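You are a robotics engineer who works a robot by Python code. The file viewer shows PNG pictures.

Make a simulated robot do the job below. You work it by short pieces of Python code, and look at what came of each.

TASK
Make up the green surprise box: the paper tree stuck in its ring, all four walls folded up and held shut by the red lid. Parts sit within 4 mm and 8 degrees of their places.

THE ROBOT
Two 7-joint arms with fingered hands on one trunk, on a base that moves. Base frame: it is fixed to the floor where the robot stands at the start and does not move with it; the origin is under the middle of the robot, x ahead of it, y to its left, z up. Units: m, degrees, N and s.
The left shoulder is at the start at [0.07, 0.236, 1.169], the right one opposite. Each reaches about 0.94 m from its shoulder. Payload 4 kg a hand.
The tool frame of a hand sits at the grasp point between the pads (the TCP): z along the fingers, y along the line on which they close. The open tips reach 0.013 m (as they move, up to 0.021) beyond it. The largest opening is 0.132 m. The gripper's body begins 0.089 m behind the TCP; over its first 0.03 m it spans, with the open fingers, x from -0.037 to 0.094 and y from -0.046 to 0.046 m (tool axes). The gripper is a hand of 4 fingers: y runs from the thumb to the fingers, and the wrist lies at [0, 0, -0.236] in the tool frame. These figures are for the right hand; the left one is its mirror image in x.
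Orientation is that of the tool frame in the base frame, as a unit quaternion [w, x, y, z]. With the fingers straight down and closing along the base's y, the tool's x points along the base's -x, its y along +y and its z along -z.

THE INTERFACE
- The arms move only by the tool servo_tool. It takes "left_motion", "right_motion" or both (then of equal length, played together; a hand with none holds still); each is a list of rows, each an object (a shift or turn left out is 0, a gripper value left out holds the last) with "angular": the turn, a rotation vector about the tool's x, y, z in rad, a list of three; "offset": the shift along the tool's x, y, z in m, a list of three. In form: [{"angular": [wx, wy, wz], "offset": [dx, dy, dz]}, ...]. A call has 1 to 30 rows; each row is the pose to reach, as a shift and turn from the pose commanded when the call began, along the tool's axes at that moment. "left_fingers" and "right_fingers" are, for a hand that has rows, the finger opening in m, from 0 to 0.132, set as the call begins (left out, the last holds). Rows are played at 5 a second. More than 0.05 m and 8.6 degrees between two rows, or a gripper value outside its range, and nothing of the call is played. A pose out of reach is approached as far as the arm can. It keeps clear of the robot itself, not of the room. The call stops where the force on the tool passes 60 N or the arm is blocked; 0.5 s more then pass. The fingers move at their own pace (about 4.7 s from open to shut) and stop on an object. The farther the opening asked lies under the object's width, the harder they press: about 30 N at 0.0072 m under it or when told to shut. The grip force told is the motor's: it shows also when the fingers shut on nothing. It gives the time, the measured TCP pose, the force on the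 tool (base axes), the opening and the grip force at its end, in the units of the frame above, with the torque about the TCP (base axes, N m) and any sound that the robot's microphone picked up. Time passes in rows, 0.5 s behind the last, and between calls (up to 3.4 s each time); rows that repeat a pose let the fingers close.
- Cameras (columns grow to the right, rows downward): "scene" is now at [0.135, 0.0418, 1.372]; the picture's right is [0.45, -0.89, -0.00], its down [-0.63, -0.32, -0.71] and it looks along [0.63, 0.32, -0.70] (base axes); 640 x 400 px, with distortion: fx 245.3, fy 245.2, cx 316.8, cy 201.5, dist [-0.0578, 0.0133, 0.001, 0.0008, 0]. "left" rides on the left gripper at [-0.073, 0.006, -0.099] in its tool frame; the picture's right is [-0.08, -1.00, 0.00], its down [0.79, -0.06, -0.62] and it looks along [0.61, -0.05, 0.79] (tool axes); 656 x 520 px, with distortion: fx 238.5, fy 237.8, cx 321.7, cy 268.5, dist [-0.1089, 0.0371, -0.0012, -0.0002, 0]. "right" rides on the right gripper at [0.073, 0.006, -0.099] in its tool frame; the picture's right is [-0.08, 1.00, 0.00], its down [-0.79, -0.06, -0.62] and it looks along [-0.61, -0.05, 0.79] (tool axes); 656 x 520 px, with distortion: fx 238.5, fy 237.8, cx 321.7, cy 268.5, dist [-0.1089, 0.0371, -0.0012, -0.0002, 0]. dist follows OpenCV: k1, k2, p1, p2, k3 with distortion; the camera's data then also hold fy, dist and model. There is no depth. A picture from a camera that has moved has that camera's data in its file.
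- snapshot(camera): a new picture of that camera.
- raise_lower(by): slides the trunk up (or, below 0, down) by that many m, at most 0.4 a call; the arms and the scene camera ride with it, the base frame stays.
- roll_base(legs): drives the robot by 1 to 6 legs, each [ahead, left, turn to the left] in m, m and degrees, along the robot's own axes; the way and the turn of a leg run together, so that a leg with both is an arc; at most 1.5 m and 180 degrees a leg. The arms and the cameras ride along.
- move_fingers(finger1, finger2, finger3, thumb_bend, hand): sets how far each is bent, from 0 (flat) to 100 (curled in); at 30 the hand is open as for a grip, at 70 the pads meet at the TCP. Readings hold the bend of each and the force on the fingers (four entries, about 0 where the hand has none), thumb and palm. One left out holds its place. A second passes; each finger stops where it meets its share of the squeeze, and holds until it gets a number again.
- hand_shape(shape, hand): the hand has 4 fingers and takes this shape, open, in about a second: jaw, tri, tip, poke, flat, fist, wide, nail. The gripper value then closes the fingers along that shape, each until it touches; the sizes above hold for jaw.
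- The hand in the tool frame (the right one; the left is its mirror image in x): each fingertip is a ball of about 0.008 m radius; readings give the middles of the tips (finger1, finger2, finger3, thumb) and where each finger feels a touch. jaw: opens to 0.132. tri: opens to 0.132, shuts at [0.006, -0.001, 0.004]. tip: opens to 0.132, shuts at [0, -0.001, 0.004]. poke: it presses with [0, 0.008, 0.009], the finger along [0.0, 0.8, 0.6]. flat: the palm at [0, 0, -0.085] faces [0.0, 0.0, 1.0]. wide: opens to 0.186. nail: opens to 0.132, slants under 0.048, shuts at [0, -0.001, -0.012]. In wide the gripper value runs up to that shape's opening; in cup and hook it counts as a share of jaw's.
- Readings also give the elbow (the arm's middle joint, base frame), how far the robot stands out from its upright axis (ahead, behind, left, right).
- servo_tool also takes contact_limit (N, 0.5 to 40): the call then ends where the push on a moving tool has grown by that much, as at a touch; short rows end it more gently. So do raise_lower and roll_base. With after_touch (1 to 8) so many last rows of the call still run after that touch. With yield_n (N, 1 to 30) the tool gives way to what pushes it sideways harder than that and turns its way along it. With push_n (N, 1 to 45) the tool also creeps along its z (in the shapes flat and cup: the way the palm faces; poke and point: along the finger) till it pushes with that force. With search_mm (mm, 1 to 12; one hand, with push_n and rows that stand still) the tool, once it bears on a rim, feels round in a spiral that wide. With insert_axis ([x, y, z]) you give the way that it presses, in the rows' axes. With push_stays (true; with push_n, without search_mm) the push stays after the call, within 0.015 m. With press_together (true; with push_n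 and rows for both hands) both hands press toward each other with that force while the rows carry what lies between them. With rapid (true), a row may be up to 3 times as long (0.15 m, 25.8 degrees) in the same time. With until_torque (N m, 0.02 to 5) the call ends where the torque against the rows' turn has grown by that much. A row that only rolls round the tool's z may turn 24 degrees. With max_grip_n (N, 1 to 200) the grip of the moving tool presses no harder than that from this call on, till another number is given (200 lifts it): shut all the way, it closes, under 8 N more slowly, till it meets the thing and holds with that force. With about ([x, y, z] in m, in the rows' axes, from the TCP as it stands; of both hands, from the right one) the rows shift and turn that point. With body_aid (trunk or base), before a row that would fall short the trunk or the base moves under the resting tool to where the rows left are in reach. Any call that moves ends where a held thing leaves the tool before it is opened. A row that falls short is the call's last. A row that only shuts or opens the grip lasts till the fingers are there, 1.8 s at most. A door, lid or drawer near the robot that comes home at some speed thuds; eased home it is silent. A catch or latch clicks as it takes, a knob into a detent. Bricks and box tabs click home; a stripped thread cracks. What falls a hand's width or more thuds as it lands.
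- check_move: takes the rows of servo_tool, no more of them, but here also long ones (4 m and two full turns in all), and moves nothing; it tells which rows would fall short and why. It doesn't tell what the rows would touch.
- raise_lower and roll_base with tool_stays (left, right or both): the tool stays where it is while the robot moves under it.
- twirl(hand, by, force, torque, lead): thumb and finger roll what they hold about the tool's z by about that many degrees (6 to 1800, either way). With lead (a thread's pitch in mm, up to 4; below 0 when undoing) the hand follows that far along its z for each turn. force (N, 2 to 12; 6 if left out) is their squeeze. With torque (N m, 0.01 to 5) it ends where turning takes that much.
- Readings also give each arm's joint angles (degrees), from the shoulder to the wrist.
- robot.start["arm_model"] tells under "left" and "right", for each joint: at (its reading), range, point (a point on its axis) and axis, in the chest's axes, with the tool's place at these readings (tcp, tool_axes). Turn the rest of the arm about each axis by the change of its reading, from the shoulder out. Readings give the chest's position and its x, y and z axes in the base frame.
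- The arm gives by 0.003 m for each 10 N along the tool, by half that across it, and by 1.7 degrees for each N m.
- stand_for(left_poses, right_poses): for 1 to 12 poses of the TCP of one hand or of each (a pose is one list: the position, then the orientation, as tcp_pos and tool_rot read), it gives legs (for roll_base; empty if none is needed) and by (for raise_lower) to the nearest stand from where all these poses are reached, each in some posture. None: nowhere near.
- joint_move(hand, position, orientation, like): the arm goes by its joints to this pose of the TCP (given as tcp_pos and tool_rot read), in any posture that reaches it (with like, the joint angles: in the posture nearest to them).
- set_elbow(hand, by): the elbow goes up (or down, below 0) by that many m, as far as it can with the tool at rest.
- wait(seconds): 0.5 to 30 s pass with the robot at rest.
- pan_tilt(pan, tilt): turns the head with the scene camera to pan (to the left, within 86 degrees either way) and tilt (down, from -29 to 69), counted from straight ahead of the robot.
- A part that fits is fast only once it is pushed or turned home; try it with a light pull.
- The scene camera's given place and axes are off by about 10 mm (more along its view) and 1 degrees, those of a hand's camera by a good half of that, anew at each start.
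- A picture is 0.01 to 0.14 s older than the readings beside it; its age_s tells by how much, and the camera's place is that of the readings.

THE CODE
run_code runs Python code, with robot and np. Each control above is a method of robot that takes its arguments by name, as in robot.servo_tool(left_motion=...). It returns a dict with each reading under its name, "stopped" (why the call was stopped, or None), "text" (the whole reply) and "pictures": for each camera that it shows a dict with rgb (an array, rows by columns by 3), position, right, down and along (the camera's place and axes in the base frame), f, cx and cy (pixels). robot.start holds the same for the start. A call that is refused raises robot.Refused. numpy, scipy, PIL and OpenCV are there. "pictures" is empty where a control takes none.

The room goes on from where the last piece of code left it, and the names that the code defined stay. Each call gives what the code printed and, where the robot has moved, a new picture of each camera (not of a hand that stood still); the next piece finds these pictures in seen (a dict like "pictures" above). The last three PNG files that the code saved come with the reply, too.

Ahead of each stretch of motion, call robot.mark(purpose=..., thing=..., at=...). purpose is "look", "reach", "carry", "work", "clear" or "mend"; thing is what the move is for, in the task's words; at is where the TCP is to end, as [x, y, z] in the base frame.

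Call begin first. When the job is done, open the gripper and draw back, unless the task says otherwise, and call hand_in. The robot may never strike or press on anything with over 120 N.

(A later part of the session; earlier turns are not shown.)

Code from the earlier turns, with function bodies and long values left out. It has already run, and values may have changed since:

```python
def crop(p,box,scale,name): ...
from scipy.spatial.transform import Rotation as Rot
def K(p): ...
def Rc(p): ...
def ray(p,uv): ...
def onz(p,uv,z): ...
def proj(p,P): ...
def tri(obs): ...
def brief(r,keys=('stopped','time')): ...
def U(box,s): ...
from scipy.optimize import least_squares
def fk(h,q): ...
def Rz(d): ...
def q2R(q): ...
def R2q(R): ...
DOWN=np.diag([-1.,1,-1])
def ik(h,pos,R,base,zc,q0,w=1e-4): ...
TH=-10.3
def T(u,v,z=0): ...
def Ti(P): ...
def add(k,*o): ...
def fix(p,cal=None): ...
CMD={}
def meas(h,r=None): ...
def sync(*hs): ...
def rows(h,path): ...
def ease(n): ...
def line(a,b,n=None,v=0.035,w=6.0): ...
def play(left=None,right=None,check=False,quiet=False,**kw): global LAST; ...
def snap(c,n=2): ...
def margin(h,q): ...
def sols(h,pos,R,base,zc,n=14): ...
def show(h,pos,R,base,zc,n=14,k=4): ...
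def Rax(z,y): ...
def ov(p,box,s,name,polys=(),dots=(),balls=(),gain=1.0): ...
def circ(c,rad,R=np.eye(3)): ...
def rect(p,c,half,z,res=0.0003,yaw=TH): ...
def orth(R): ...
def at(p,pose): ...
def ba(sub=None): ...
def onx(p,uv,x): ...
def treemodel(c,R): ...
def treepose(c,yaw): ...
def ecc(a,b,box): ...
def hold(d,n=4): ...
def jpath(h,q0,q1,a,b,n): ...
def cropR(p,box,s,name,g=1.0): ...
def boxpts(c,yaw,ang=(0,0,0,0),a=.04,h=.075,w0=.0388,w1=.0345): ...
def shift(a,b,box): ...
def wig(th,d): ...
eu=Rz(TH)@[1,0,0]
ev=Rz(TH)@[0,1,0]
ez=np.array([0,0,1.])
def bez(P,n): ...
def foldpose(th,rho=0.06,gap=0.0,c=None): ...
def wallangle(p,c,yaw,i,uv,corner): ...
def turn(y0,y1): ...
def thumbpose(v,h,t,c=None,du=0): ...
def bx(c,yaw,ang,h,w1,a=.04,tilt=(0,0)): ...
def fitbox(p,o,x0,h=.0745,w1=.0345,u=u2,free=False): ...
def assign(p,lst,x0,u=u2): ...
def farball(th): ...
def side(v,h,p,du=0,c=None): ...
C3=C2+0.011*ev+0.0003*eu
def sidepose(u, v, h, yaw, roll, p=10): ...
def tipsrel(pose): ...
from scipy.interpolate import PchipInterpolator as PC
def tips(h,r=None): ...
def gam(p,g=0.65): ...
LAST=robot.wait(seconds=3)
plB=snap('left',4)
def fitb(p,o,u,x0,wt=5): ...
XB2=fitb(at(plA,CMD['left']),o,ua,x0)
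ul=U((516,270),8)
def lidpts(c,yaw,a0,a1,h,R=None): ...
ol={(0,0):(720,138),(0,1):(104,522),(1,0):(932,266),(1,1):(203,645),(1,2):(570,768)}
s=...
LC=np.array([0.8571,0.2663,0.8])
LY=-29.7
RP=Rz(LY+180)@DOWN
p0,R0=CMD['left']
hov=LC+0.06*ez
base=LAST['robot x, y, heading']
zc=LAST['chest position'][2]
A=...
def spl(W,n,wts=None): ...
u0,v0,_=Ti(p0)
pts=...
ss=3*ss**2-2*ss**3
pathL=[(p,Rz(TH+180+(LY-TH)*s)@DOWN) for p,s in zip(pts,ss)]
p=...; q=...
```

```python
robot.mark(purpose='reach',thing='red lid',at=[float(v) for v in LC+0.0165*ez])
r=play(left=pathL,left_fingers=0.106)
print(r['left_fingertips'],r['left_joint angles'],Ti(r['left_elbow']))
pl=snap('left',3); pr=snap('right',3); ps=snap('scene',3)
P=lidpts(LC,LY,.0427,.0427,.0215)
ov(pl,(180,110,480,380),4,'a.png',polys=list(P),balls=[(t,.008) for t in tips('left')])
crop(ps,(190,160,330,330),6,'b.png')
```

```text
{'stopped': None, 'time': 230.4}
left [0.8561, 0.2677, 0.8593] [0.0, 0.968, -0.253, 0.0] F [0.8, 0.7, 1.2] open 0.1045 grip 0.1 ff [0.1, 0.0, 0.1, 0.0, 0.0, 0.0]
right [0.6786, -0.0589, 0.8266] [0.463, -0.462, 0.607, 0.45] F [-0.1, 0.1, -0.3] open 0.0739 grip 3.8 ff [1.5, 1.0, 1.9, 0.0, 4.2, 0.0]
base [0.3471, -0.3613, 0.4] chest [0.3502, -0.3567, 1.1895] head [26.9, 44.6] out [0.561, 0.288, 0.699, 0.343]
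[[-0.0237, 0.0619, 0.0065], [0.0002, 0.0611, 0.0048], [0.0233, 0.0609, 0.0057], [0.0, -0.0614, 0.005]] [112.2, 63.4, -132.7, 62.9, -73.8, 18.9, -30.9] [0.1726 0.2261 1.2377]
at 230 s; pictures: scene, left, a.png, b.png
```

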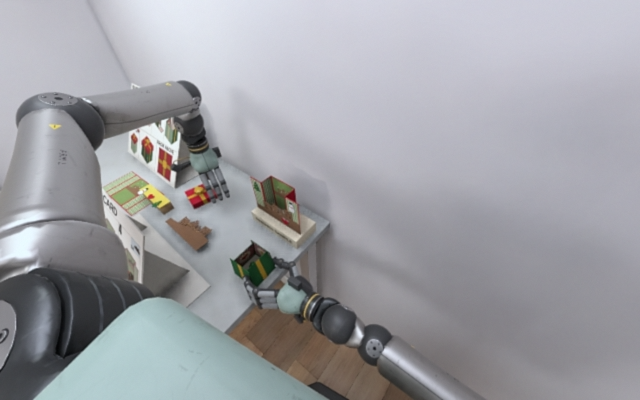

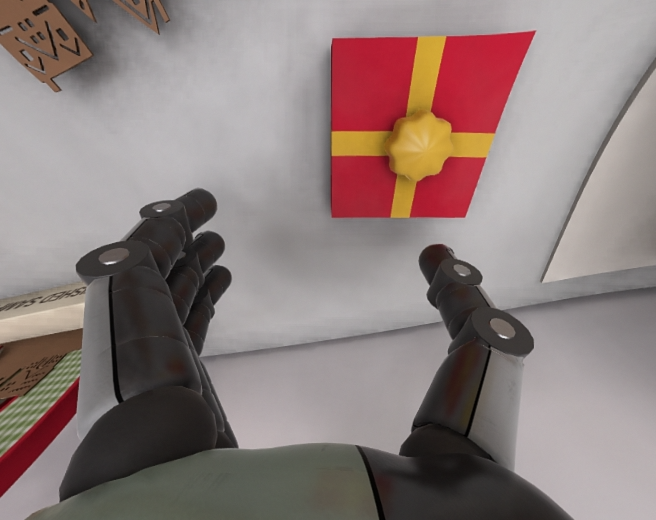

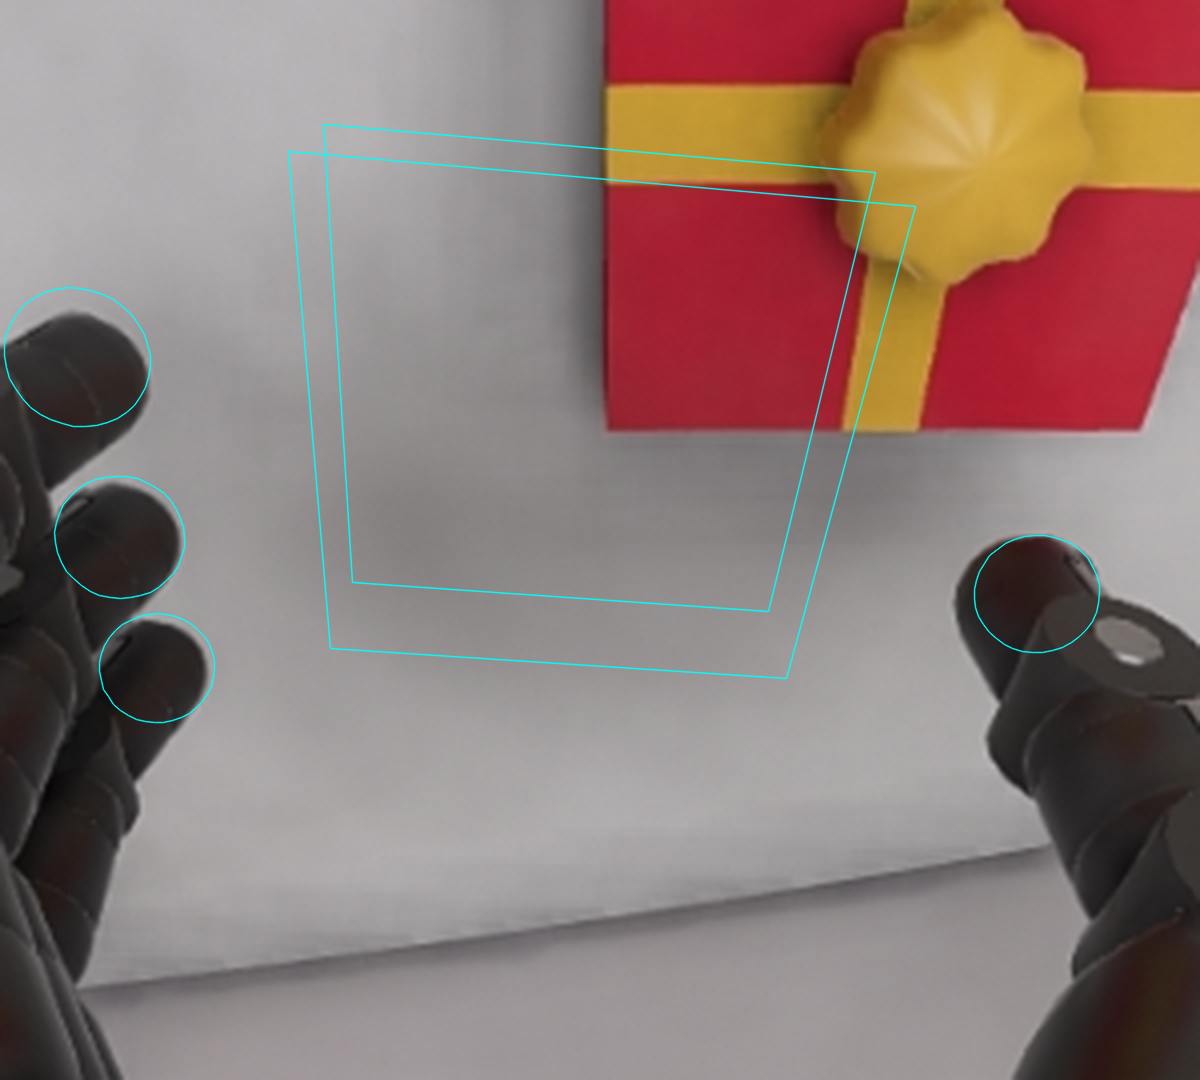

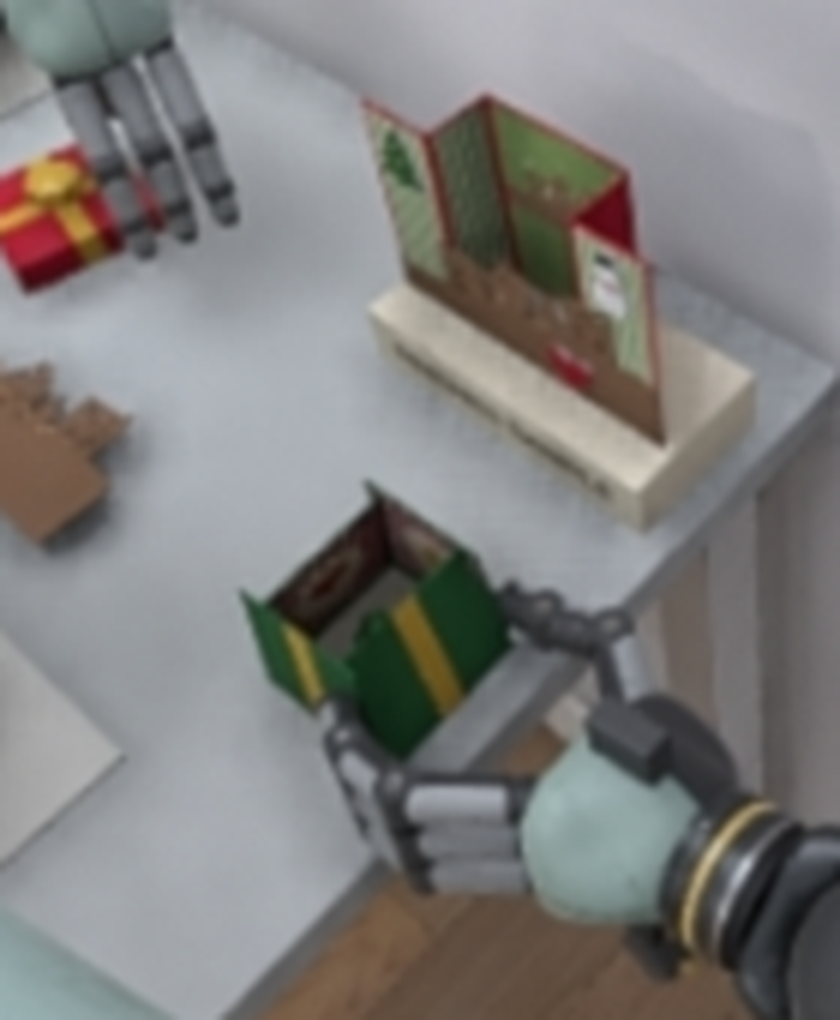

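```python
crop(pl,(310,15,560,235),5,'a.png')
ol2={(1,0):(332,38.5),(1,1):(331.5,217.3),(1,2):(465,217),(1,3):(535,31)}
u1=U((0,0),1)
def fitlid(p,o,u,x0,free=False):
    def f(x):
        P=lidpts([x[0],x[1],x[3]],x[2],.0427,.0427,.0215)
        return np.r_[np.concatenate([proj(fix(p),P[k])-u(*v) for k,v in o.items()]),(x[3]-.8)*(1 if free else 1e4)]
    s=least_squares(f,x0,x_scale=[.001,.001,1,.001]);print(s.x.round(4),s.fun.round(1),Ti([s.x[0],s.x[1],.8]));return s.x
for p in (pl,at(pl,CMD['left'])):
    for fr in (False,True): x=fitlid(p,ol2,u1,[.84,.33,-29,.8],fr)
print('moved by',x[:2]-LC[:2],np.linalg.norm(x[:2]-LC[:2]))
# bow top height, from both views
for p,uv,c in ((plB,ul(835,585),LC),(pl,(423,151),x)):
    zs=np.linspace(.82,.87,101);d=[np.linalg.norm(onz(fix(p),uv,z)[:2]-c[:2]) for z in zs];print('bow top z',zs[np.argmin(d)],min(d))
crop(ps,(90,90,290,290),5,'b.png')
print(r['text'])
```

```text
[  0.8332   0.3288 -24.1599   0.8   ] [ 0.3  0.1  0.2 -0.2 -0.3  0.1 -0.2 -0.2  0.1] [0.3885 0.419  0.8   ]
[  0.8332   0.3287 -24.167    0.8002] [ 0.2  0.1  0.1 -0.  -0.2  0.2 -0.1 -0.2  0. ] [0.3885 0.419  0.8   ]
[  0.8343   0.3302 -24.6326   0.8   ] [ 1.2  0.2  0.9 -1.1 -0.4 -1.1 -1.5 -0.   0.5] [0.3894 0.4206 0.8   ]
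[  0.8343   0.3297 -24.6875   0.8016] [ 0.2 -0.   0.1  0.1 -0.2  0.2 -0.1 -0.2  0. ] [0.3894 0.4201 0.8   ]
moved by [-0.0228  0.0634] 0.06735731708200005
bow top z 0.8285 0.005244532909370711
bow top z 0.8354999999999999 0.0003660663151451025
time: 230.4
left_tcp_pos: [0.8561, 0.2677, 0.8593]
left_tool_rot: [0.0, 0.968, -0.253, 0.0]
left_wrist_force: [0.8, 0.7, 1.2]
left_torque: [-0.01, 0.01, 0.01]
left_opening: 0.1045
left_grasp_force: 0.1
left_shape: jaw
left_bend: [38.0, 38.0, 38.0, 39.0]
left_finger forces: [0.1, 0.0, 0.1, 0.0, 0.0, 0.0]
left_fingertips: [[-0.0237, 0.0619, 0.0065], [0.0002, 0.0611, 0.0048], [0.0233, 0.0609, 0.0057], [0.0, -0.0614, 0.005]]
left_joint angles: [112.2, 63.4, -132.7, 62.9, -73.8, 18.9, -30.9]
left_elbow: [0.5862, 0.1776, 1.2377]
right_tcp_pos: [0.6786, -0.0589, 0.8266]
right_tool_rot: [0.463, -0.462, 0.607, 0.45]
right_wrist_force: [-0.1, 0.1, -0.3]
right_torque: [-0.02, -0.06, 0.0]
right_opening: 0.0739
right_grasp_force: 3.8
right_shape: jaw
right_bend: [50.0, 49.0, 49.0, 47.0]
right_finger forces: [1.5, 1.0, 1.9, 0.0, 4.2, 0.0]
right_fingertips: [[0.0219, 0.0411, 0.0046], [0.0004, 0.0437, 0.006], [-0.0237, 0.0429, 0.0061], [-0.0001, -0.05, 0.0042]]
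right_touch: [[0.0231, 0.0354, 0.0062], [-0.0003, 0.0364, 0.007], [-0.0234, 0.0368, 0.0064], [0.0013, -0.0432, 0.0038]]
right_joint angles: [27.1, 13.4, -80.8, 101.4, -5.8, -10.2, -53.8]
right_elbow: [0.5767, -0.6481, 0.8822]
left joints allow a turn about the tool's z of: [140.0, -210.0]
trunk travel left (down, up): [-0.668, 0.272]
robot x, y, heading: [0.3471, -0.3613, 0.4]
stands out: [0.561, 0.288, 0.699, 0.343]
chest position: [0.3502, -0.3567, 1.1895]
chest axes: [[1.0, 0.0039, -0.003], [-0.0039, 1.0, -0.0023], [0.003, 0.0023, 1.0]]
head pan, tilt: [26.9, 44.6]
at 230 s; pictures: a.png, b.png
```

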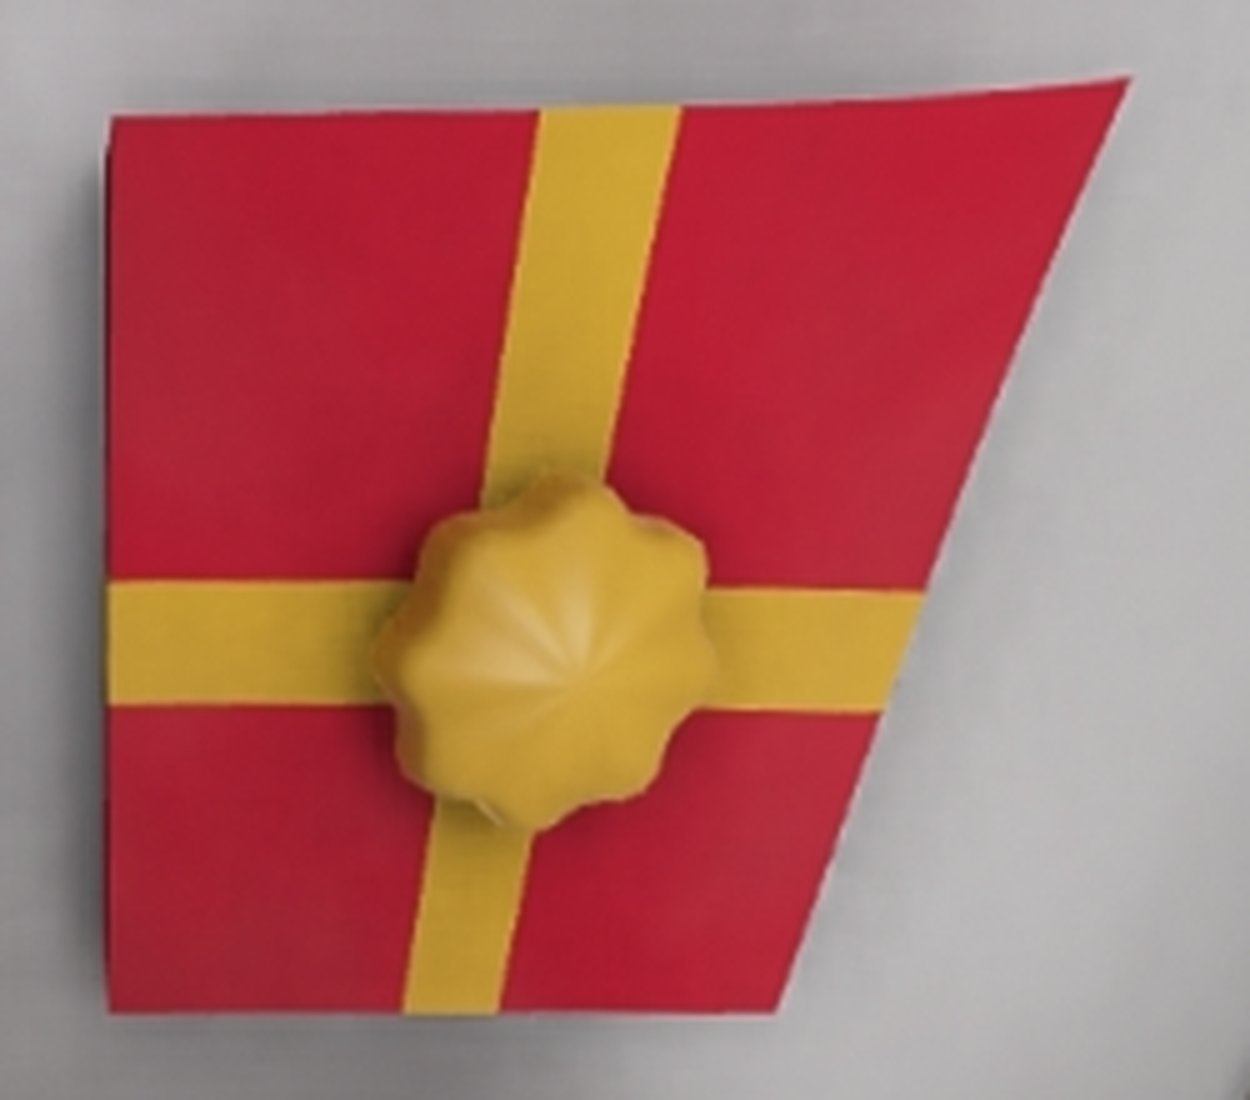

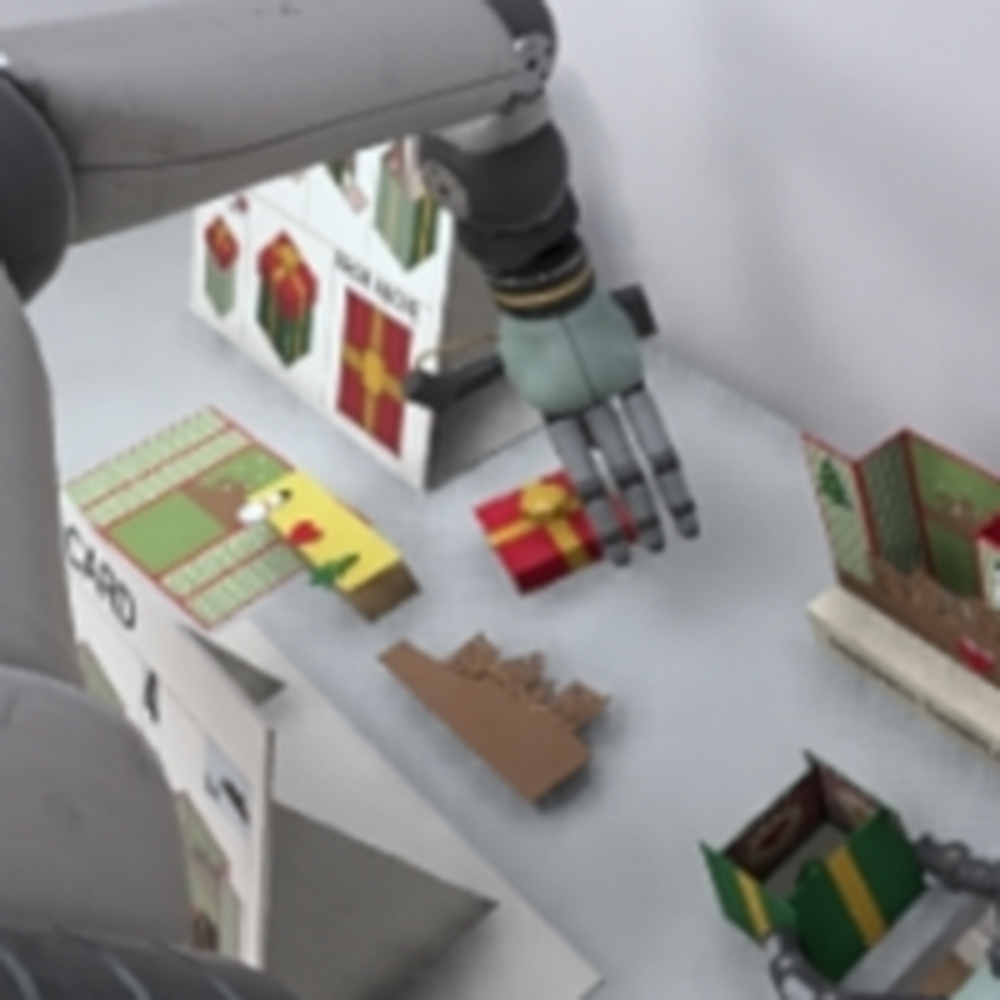

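```python
print([Ti(onz(fix(pl),uv,.8)).round(3) for uv in ((543,282),(590,160),(654,62))])
LC=np.array([0.8342,0.3280,0.8]);LY=-24.5;RP=Rz(LY+180)@DOWN
p0,R0=CMD['left'];g=LC+0.041*ez
pts=bez([p0,(p0+g)/2+0.009*ez,g+0.015*ez,g],7)
Rs=[R for _,R in line(CMD['left'],(g,RP),7)]
pathL=list(zip(pts,Rs))
c=play(left=pathL+[(LC+0.0165*ez,RP)],check=True)
if 'every row is in reach' in c['text']:
    robot.mark(purpose='reach',thing='red lid',at=[float(v) for v in LC+0.0165*ez])
    r=play(left=pathL)
    pl=snap('left',3)
    P=lidpts([0.8332,0.3288,.8],-24.2,.0427,.0427,.0215)
    ov(pl,(180,110,480,380),4,'a.png',polys=list(P),balls=[(t,.008) for t in tips('left')])
    print(((tips('left')-[0.8332,0.3288,.8])@Rz(-24.2)*1000).round(1))
```

```text
[array([0.542, 0.544, 0.8  ]), array([0.431, 0.539, 0.8  ]), array([0.389, 0.542, 0.8  ])]
check: every row is in reach
left fingertips at the last pose, as now bent (base frame): [[0.787, 0.282, 0.81], [0.808, 0.273, 0.811], [0.829, 0.264, 0.81], [0.858, 0.385, 0.812]]
{'stopped': None, 'time': 232.1}
left [0.8343, 0.3284, 0.8416] [0.001, 0.978, -0.211, 0.0] F [0.7, -0.2, -0.5] open 0.1045 grip 0.1 ff [0.1, 0.0, 0.0, 0.0, 0.0, 0.0]
right [0.6786, -0.059, 0.8267] [0.463, -0.462, 0.607, 0.451] F [0.2, 0.4, 0.1] open 0.0739 grip 3.9 ff [1.5, 1.0, 1.8, 0.0, 4.3, 0.0]
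base [0.3471, -0.3613, 0.4] chest [0.35, -0.3567, 1.1895] head [26.9, 44.6] out [0.545, 0.288, 0.763, 0.343]
[[-22.7 -61.8  35.2]
 [  1.2 -61.   36.9]
 [ 24.3 -60.9  36. ]
 [  1.3  61.5  36.5]]
at 232 s; pictures: scene, left, a.png
```

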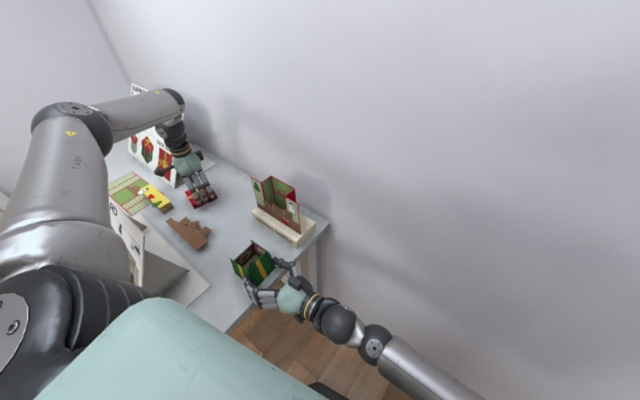

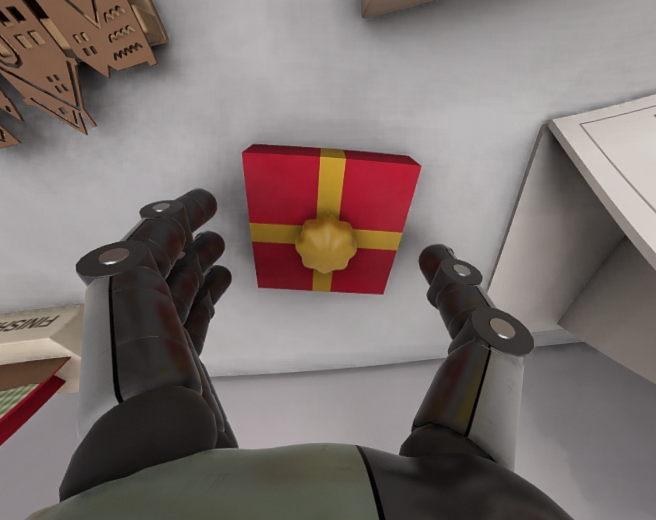

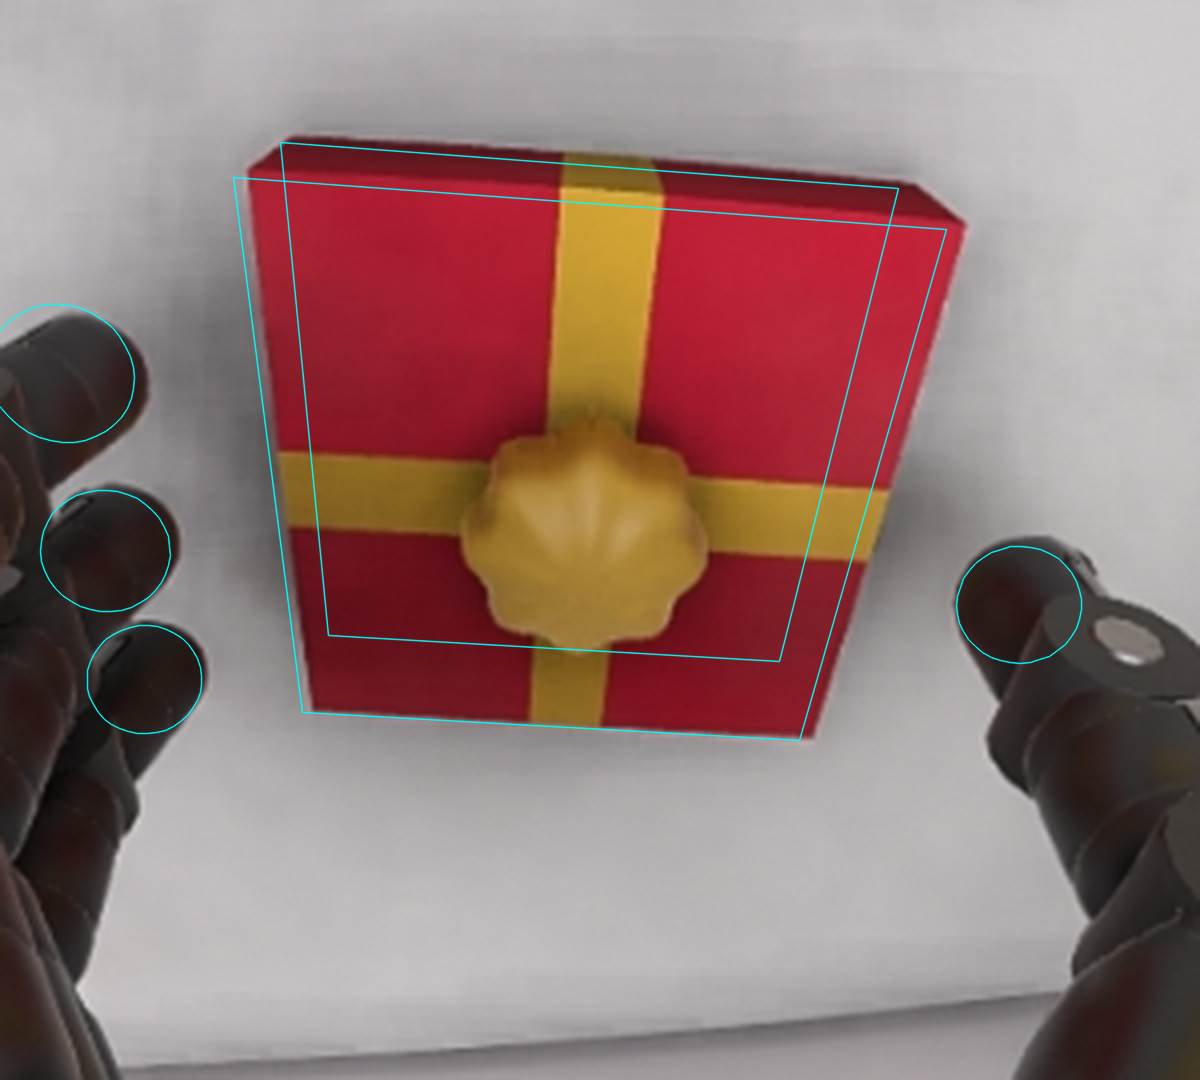

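```python
g=LC+0.0168*ez+Rz(LY)@np.array([-0.001,0.0005,0])
robot.mark(purpose='reach',thing='red lid',at=[float(v) for v in g])
r=play(left=line(CMD['left'],(g,RP),4),left_fingers=0.098,quiet=True)
if not r['stopped']:
    r=play(left=[(g,RP)]*3,left_fingers=0.074,max_grip_n=5)
print(r['left_fingertips'],r.get('left_touch'))
pl=snap('left',3)
crop(pl,(180,130,480,380),4,'a.png')
```

```text
{'stopped': None, 'time': 234.7}
left [0.8322, 0.3298, 0.8175] [0.001, 0.978, -0.211, 0.0] F [0.6, -0.1, -0.6] open 0.0813 grip 5.8 ff [1.4, 1.7, 1.4, 0.0, 4.5, 0.0]
right [0.6785, -0.0589, 0.8267] [0.463, -0.462, 0.607, 0.451] F [-0.3, -0.5, 0.0] open 0.0739 grip 4.3 ff [1.6, 1.0, 1.7, 0.0, 4.3, 0.0]
base [0.3471, -0.3613, 0.4] chest [0.3501, -0.3562, 1.1866] head [26.9, 44.6] out [0.544, 0.288, 0.763, 0.343]
left_mean force: [-0.17, 0.03, -0.01]
right_mean force: [-0.04, 0.24, -0.05]
[[-0.0232, 0.0478, 0.005], [0.0, 0.0473, 0.0048], [0.0226, 0.0477, 0.0048], [0.0, -0.0531, 0.004]] [[-0.0226, 0.041, 0.0053], [0.0, 0.0412, 0.0054], [0.023, 0.0408, 0.005], [0.0, -0.0452, 0.0031]]
at 235 s; pictures: scene, left, a.png
```

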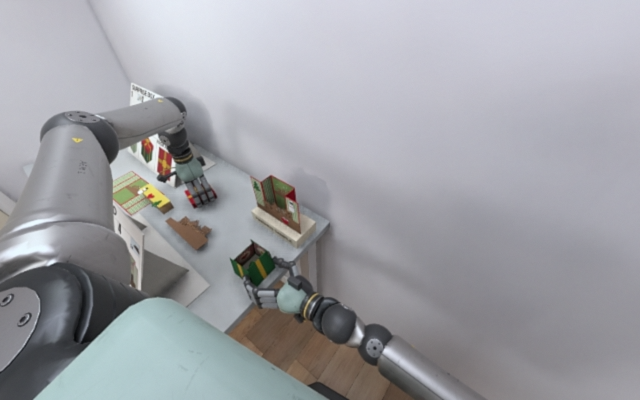

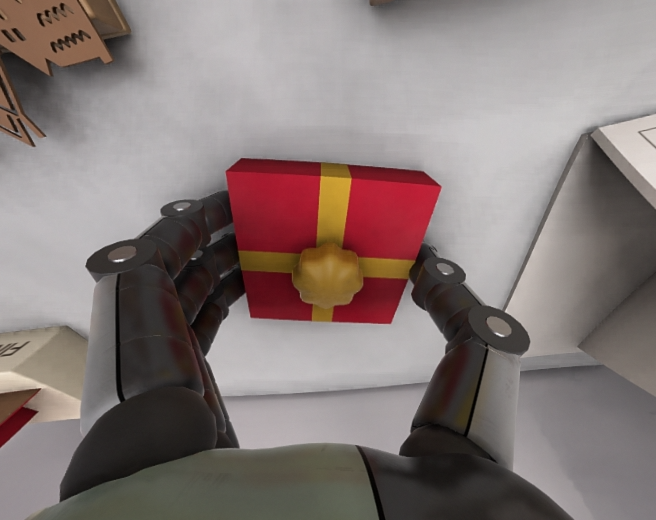

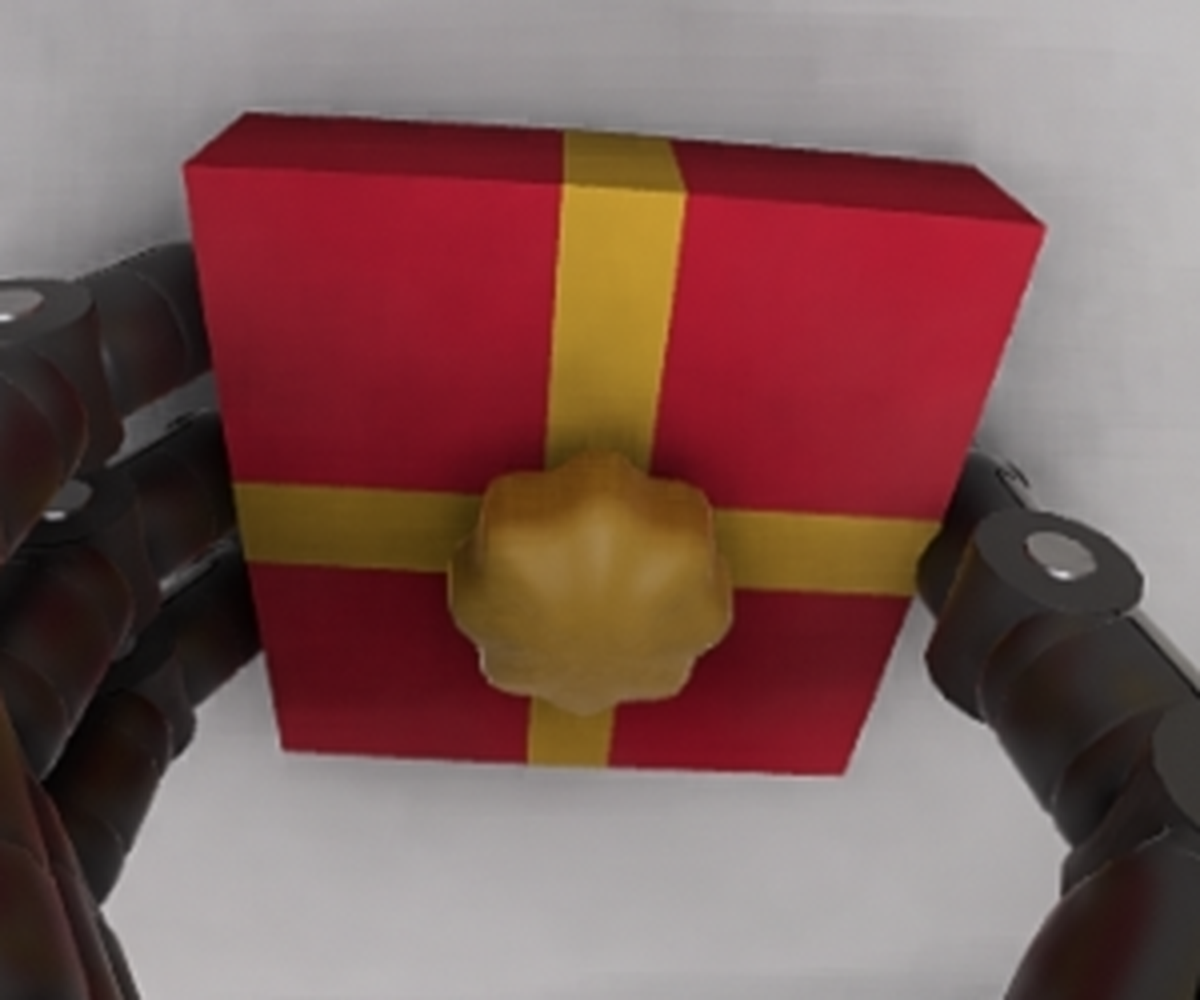

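```python
uh=U((180,130),4)
oh={(0,0):(245,111),(0,3):(975,166),(1,0):(184,164),(1,3):(1046,226),(1,1):(282,750),(1,2):(846,776)}
def fitlid6(p,o,u,c0,yaw0):
    def f(x):
        R=Rot.from_rotvec(x[3:]).as_matrix()@Rz(yaw0)
        P=lidpts(x[:3],0,.0427,.0427,.0215,R=R)
        return np.concatenate([proj(fix(p),P[k])-u(*v) for k,v in o.items()])
    s=least_squares(f,np.r_[c0,0,0,0],x_scale=[.001]*3+[.01]*3);print(s.x[:3].round(4),np.degrees(s.x[3:]).round(2),s.fun.round(1))
    return s.x[:3],Rot.from_rotvec(s.x[3:]).as_matrix()@Rz(yaw0)
c_,R_=fitlid6(at(pl,CMD['left']),oh,uh,LC,LY)
fitlid6(pl,oh,uh,LC,LY)
pT,RT=CMD['left'];LID_t=RT.T@(c_-pT);LID_R=RT.T@R_;print('lid in tool',LID_t.round(4))
plH=pl
BY=TH+1.5
BC=C3+0.0080*eu+0.0225*ev   # centre of the box's mouth, in commanded coordinates
def lidpose(zb,du=0,dv=0,yaw=None):
    R=Rz((BY if yaw is None else yaw)+180)@DOWN
    return np.array([BC[0],BC[1],zb])+du*eu+dv*ev-R@LID_t,R
gh=lidpose(0.8835)
p0,R0=CMD['left'];ug,vg,_=Ti(gh[0]);u0,v0,_=Ti(p0)
pts=spl([p0,T(u0-.001,v0-.004,0.838),T(0.375,0.36,0.875),T(0.348,0.24,0.900),T(0.325,0.15,0.9065),T(ug+.001,vg+0.018,0.9055),gh[0]],22,wts=[2,1.1,1,1,1,2.2])
ss=np.clip((np.arange(1,23)-3)/15,0,1); ss=3*ss**2-2*ss**3
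pathL=[(p,Rz(LY+180+(BY-LY)*s)@DOWN) for p,s in zip(pts,ss)]
print([[int(v) for v in (Ti(p)*1000).round()] for p in pts])
c=play(left=pathL+[lidpose(0.854)],check=True)
```

```text
[0.8342 0.3307 0.8013] [-0.09  0.04  0.11] [ 0.2  0.2 -0.1 -0.2 -0.2 -0.1  0.3 -0.1  0.3  0.1 -0.6  0.1]
[0.8338 0.3301 0.8005] [-0.31  0.07  0.32] [ 0.2  0.2 -0.1 -0.2 -0.2 -0.1  0.3 -0.1  0.3  0.1 -0.6  0.1]
lid in tool [-0.0001 -0.0019  0.0155]
[[389, 419, 821], [389, 418, 827], [388, 416, 835], [387, 411, 845], [384, 397, 856], [379, 376, 868], [374, 355, 877], [369, 331, 884], [363, 306, 890], [357, 278, 895], [350, 250, 899], [344, 223, 902], [337, 197, 904], [330, 171, 906], [324, 145, 906], [319, 119, 906], [315, 94, 906], [312, 74, 906], [310, 62, 905], [310, 54, 903], [310, 49, 901], [310, 47, 899]]
check: left hand would fall short: row 12, 13, 14, 15, 16, 17 (row 12: joint 3, 5 at its end (1 is at the shoulder); short by 0.029 m and 2.0 degrees; another posture of the arm reaches the last pose; with body_aid the robot looks for a place from which the rows are in reach)
left fingertips at the last pose, as now bent (base frame): [[0.659, -0.067, 0.864], [0.682, -0.071, 0.864], [0.705, -0.074, 0.864], [0.697, 0.029, 0.865]]
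at 235 s; pictures: scene
```

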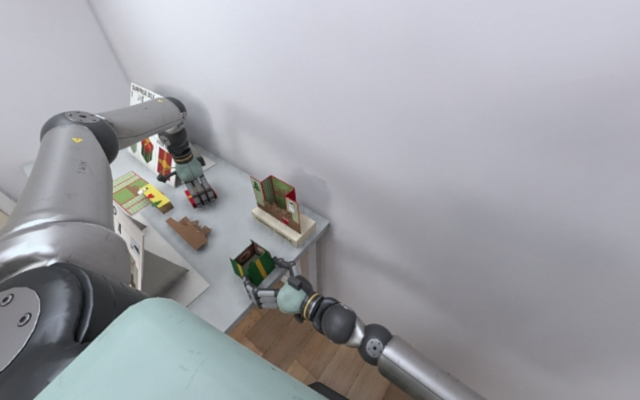

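```python
def mkpath(a,b,du,tilt=0):
    pts=spl([p0,T(u0,v0-.004,0.838),T(0.383,0.36,0.870),T(0.358+du,0.24,0.895),T(0.332+du,0.15,0.9050),T(ug+.002,vg+0.018,0.9045),gh[0]],22,wts=[2,1.1,1,1,1,2.2])
    ss=np.clip((np.arange(1,23)-a)/(b-a),0,1); ss=3*ss**2-2*ss**3
    return [(p,Rz(LY+180+(BY-LY)*s)@DOWN) for p,s in zip(pts,ss)]
for a,b,du in ((10,21,0),(12,21,0.005),(13,22,0.01)):
    pa=mkpath(a,b,du);print(a,b,du);c=play(left=pa+[lidpose(0.854)],check=True)
```

```text
10 21 0
check: left hand would fall short: row 14, 15 (row 14: joint 3, 5 at its end (1 is at the shoulder); short by 0.027 m and 2.0 degrees; another posture of the arm reaches the last pose; with body_aid the robot looks for a place from which the rows are in reach)
left fingertips at the last pose, as now bent (base frame): [[0.659, -0.067, 0.864], [0.682, -0.071, 0.864], [0.705, -0.074, 0.864], [0.697, 0.029, 0.865]]
12 21 0.005
check: every row is in reach
left fingertips at the last pose, as now bent (base frame): [[0.659, -0.067, 0.864], [0.682, -0.071, 0.864], [0.705, -0.074, 0.864], [0.697, 0.029, 0.865]]
13 22 0.01
check: every row is in reach
left fingertips at the last pose, as now bent (base frame): [[0.659, -0.067, 0.864], [0.682, -0.071, 0.864], [0.705, -0.074, 0.864], [0.697, 0.029, 0.865]]
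at 235 s; pictures: scene
```

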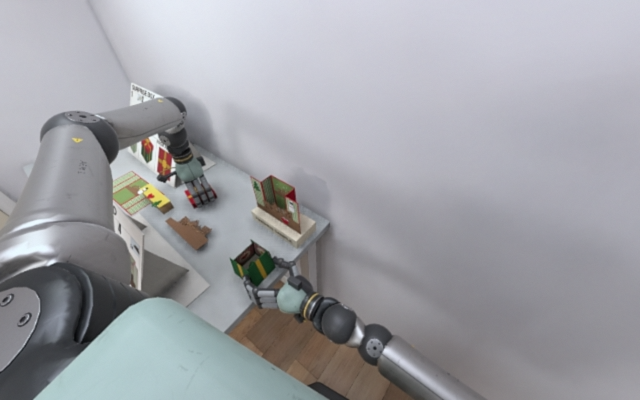

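```python
pathL=mkpath(13,21.5,0.01)
robot.mark(purpose='carry',thing='red lid',at=[float(v) for v in lidpose(0.865)[0]])
r=play(left=pathL)
print(r['left_fingertips'],r['left_joint angles'],CMD['left'][0])
pl=snap('left',3); pr=snap('right',3); ps=snap('scene',3)
Pb=bx(XB2[:3],XB2[3],XB2[4:8],.074,.035,tilt=XB2[8:10])
pT,RT=CMD['left'];Pl=lidpts(pT+RT@LID_t,0,.0427,.0427,.0215,R=RT@LID_R)
ov(at(pl,CMD['left']),(180,100,480,350),4,'a.png',polys=list(Pl)+list(Pb[1:]))
crop(gam(pr,.6),(190,190,450,410),5,'b.png')
crop(ps,(210,220,310,320),9,'c.png')
```

```text
{'stopped': None, 'time': 239.6}
left [0.688, -0.024, 0.9004] [0.002, 0.997, -0.076, 0.001] F [0.3, 0.0, -0.2] open 0.0809 grip 5.1 ff [1.4, 1.8, 1.6, 0.0, 4.8, 0.0]
right [0.6784, -0.0589, 0.8267] [0.464, -0.462, 0.608, 0.45] F [-0.5, 0.9, -0.2] open 0.0739 grip 3.7 ff [1.6, 1.1, 1.8, 0.0, 4.3, 0.0]
base [0.3471, -0.3613, 0.4] chest [0.3499, -0.3581, 1.1885] head [26.9, 44.6] out [0.403, 0.288, 0.637, 0.343]
[[-0.0232, 0.0478, 0.005], [0.0, 0.0473, 0.0048], [0.0226, 0.0477, 0.0048], [0.0, -0.0531, 0.004]] [138.0, 71.1, -138.8, 140.2, -77.6, 6.9, 54.7] [ 0.689  -0.0234  0.899 ]
at 240 s; pictures: scene, left, a.png, b.png, c.png
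```

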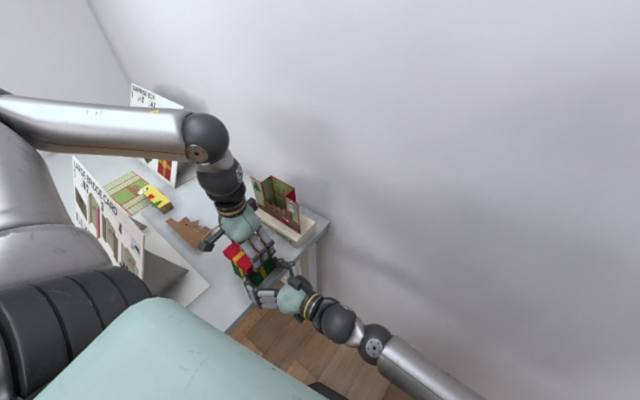

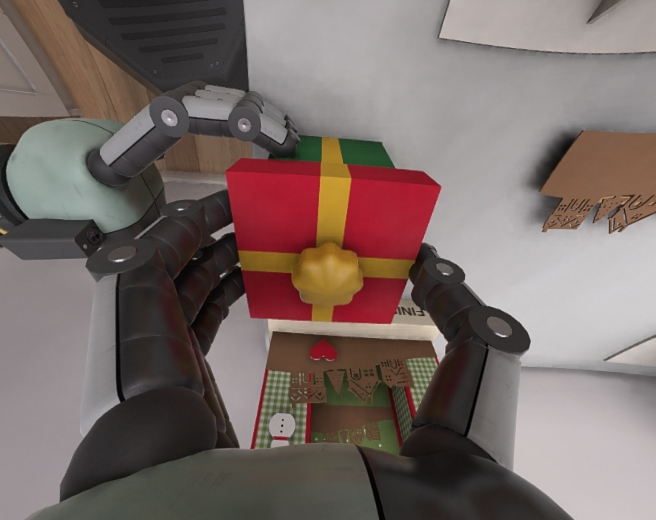

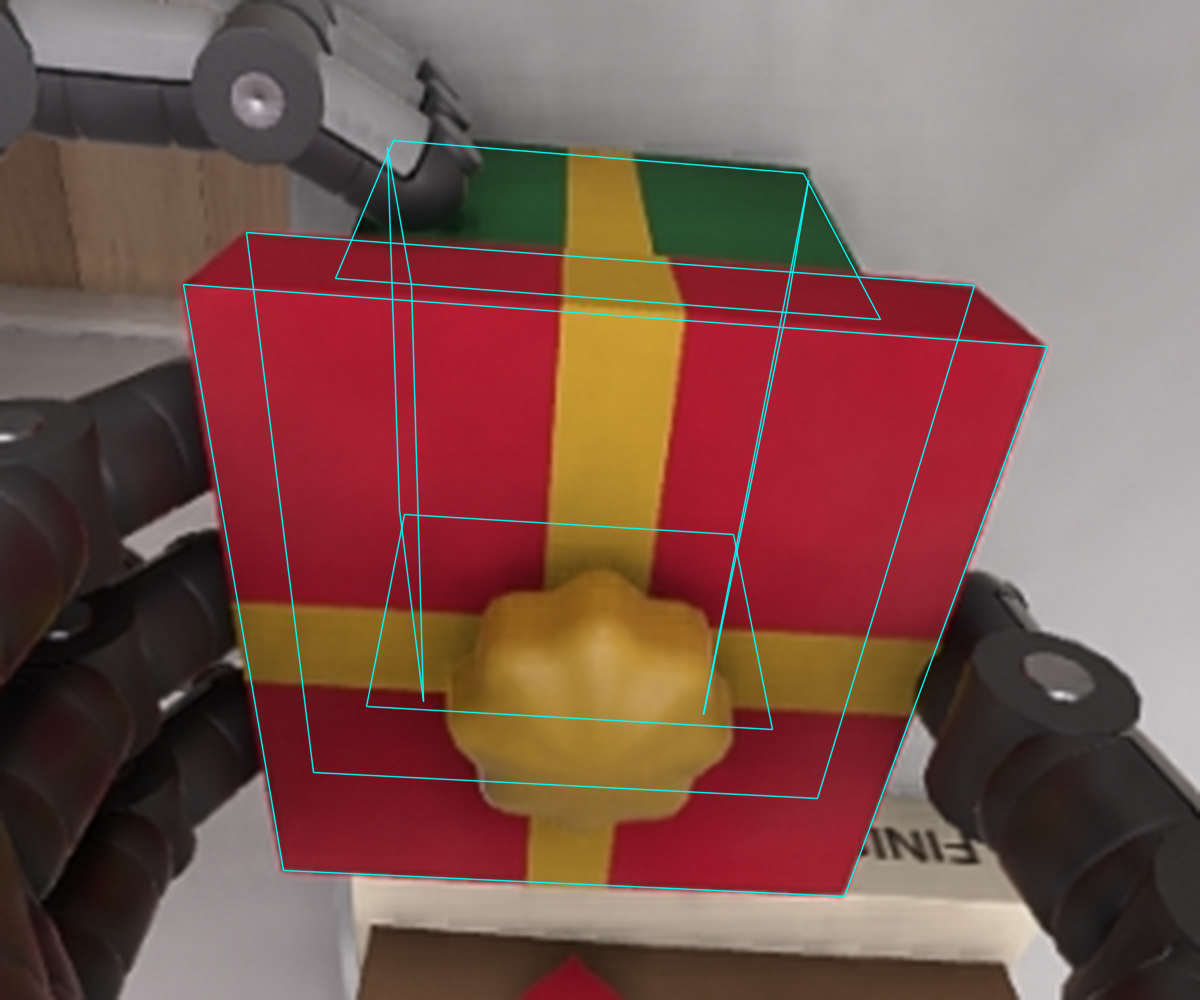

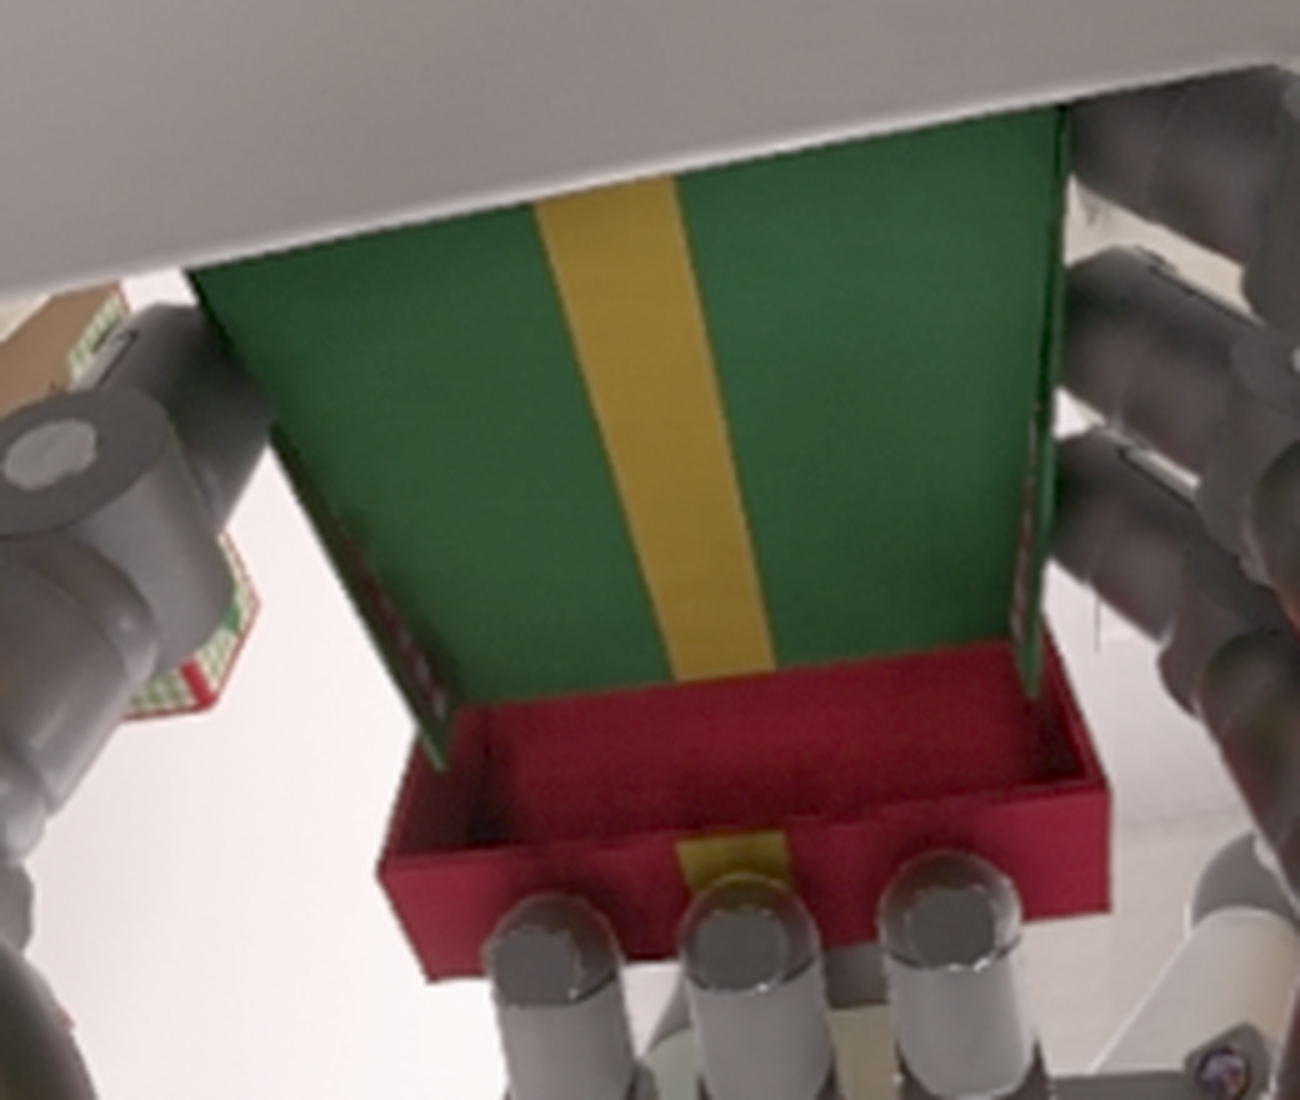

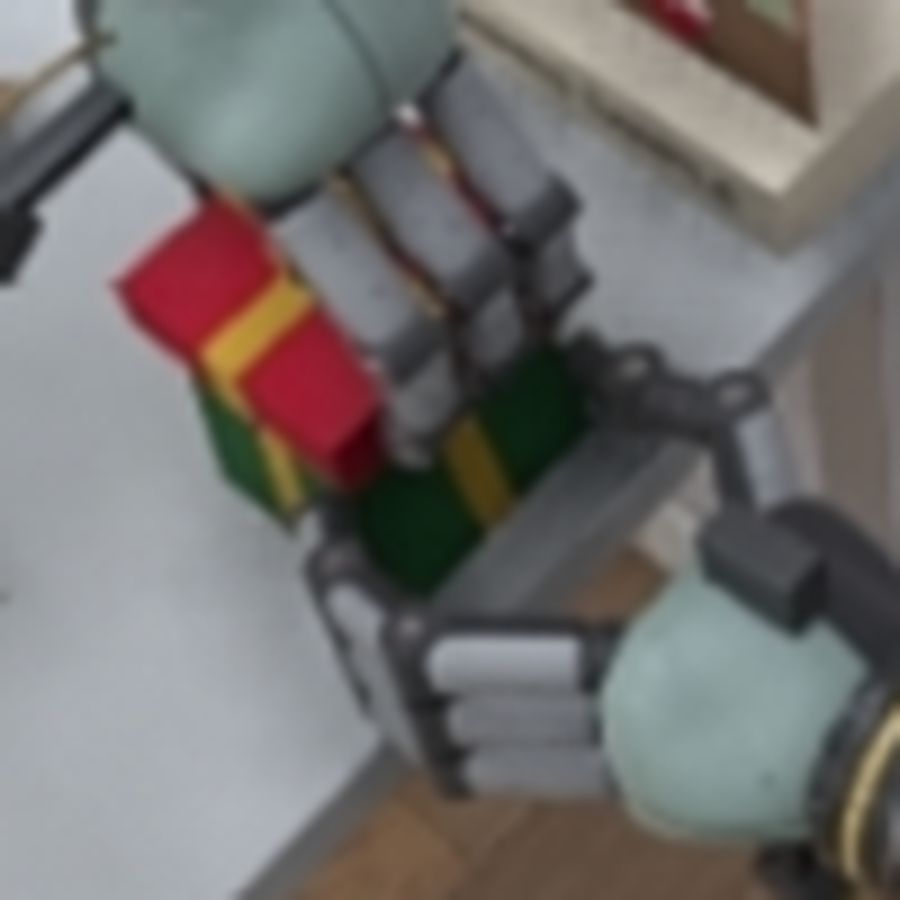

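```python
print(((tips('right')-BC)@Rz(BY)*1000).round(1))
g1=lidpose(0.8645,du=-0.0008)
robot.mark(purpose='carry',thing='red lid',at=[float(v) for v in g1[0]])
r=play(left=line(CMD['left'],g1,6),contact_limit=3)
print(r['left_fingertips'],CMD['left'][0])
pl=snap('left',3); pr=snap('right',3); ps=snap('scene',3)
pT,RT=CMD['left'];Pl=lidpts(pT+RT@LID_t,0,.0427,.0427,.0215,R=RT@LID_R)
ov(at(pl,CMD['left']),(180,100,480,350),4,'a.png',polys=list(Pl)+list(Pb[1:]))
crop(gam(pr,.6),(190,190,450,410),5,'b.png')
crop(ps,(210,220,310,320),9,'c.png')
```

```text
[[-48.4 -37.    9.2]
 [-48.4 -32.1  30.3]
 [-44.7 -28.   53.8]
 [ 44.7 -35.4  20. ]]
{'stopped': None, 'time': 241.4}
left [0.6889, -0.0235, 0.8796] [0.003, 0.997, -0.076, 0.001] F [0.0, 0.0, 0.2] open 0.0809 grip 5.1 ff [1.4, 1.8, 1.7, 0.0, 4.9, 0.0]
right [0.6784, -0.0589, 0.8266] [0.463, -0.463, 0.607, 0.451] F [0.8, 0.6, -0.3] open 0.0739 grip 3.9 ff [1.5, 1.1, 1.8, 0.0, 4.2, 0.0]
base [0.3471, -0.3613, 0.4] chest [0.3492, -0.3582, 1.1888] head [26.9, 44.6] out [0.403, 0.288, 0.638, 0.343]
[[-0.0232, 0.0478, 0.005], [0.0, 0.0473, 0.0048], [0.0226, 0.0477, 0.0048], [0.0, -0.0531, 0.004]] [ 0.6882 -0.0232  0.88  ]
at 241 s; pictures: scene, left, a.png, b.png, c.png
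```

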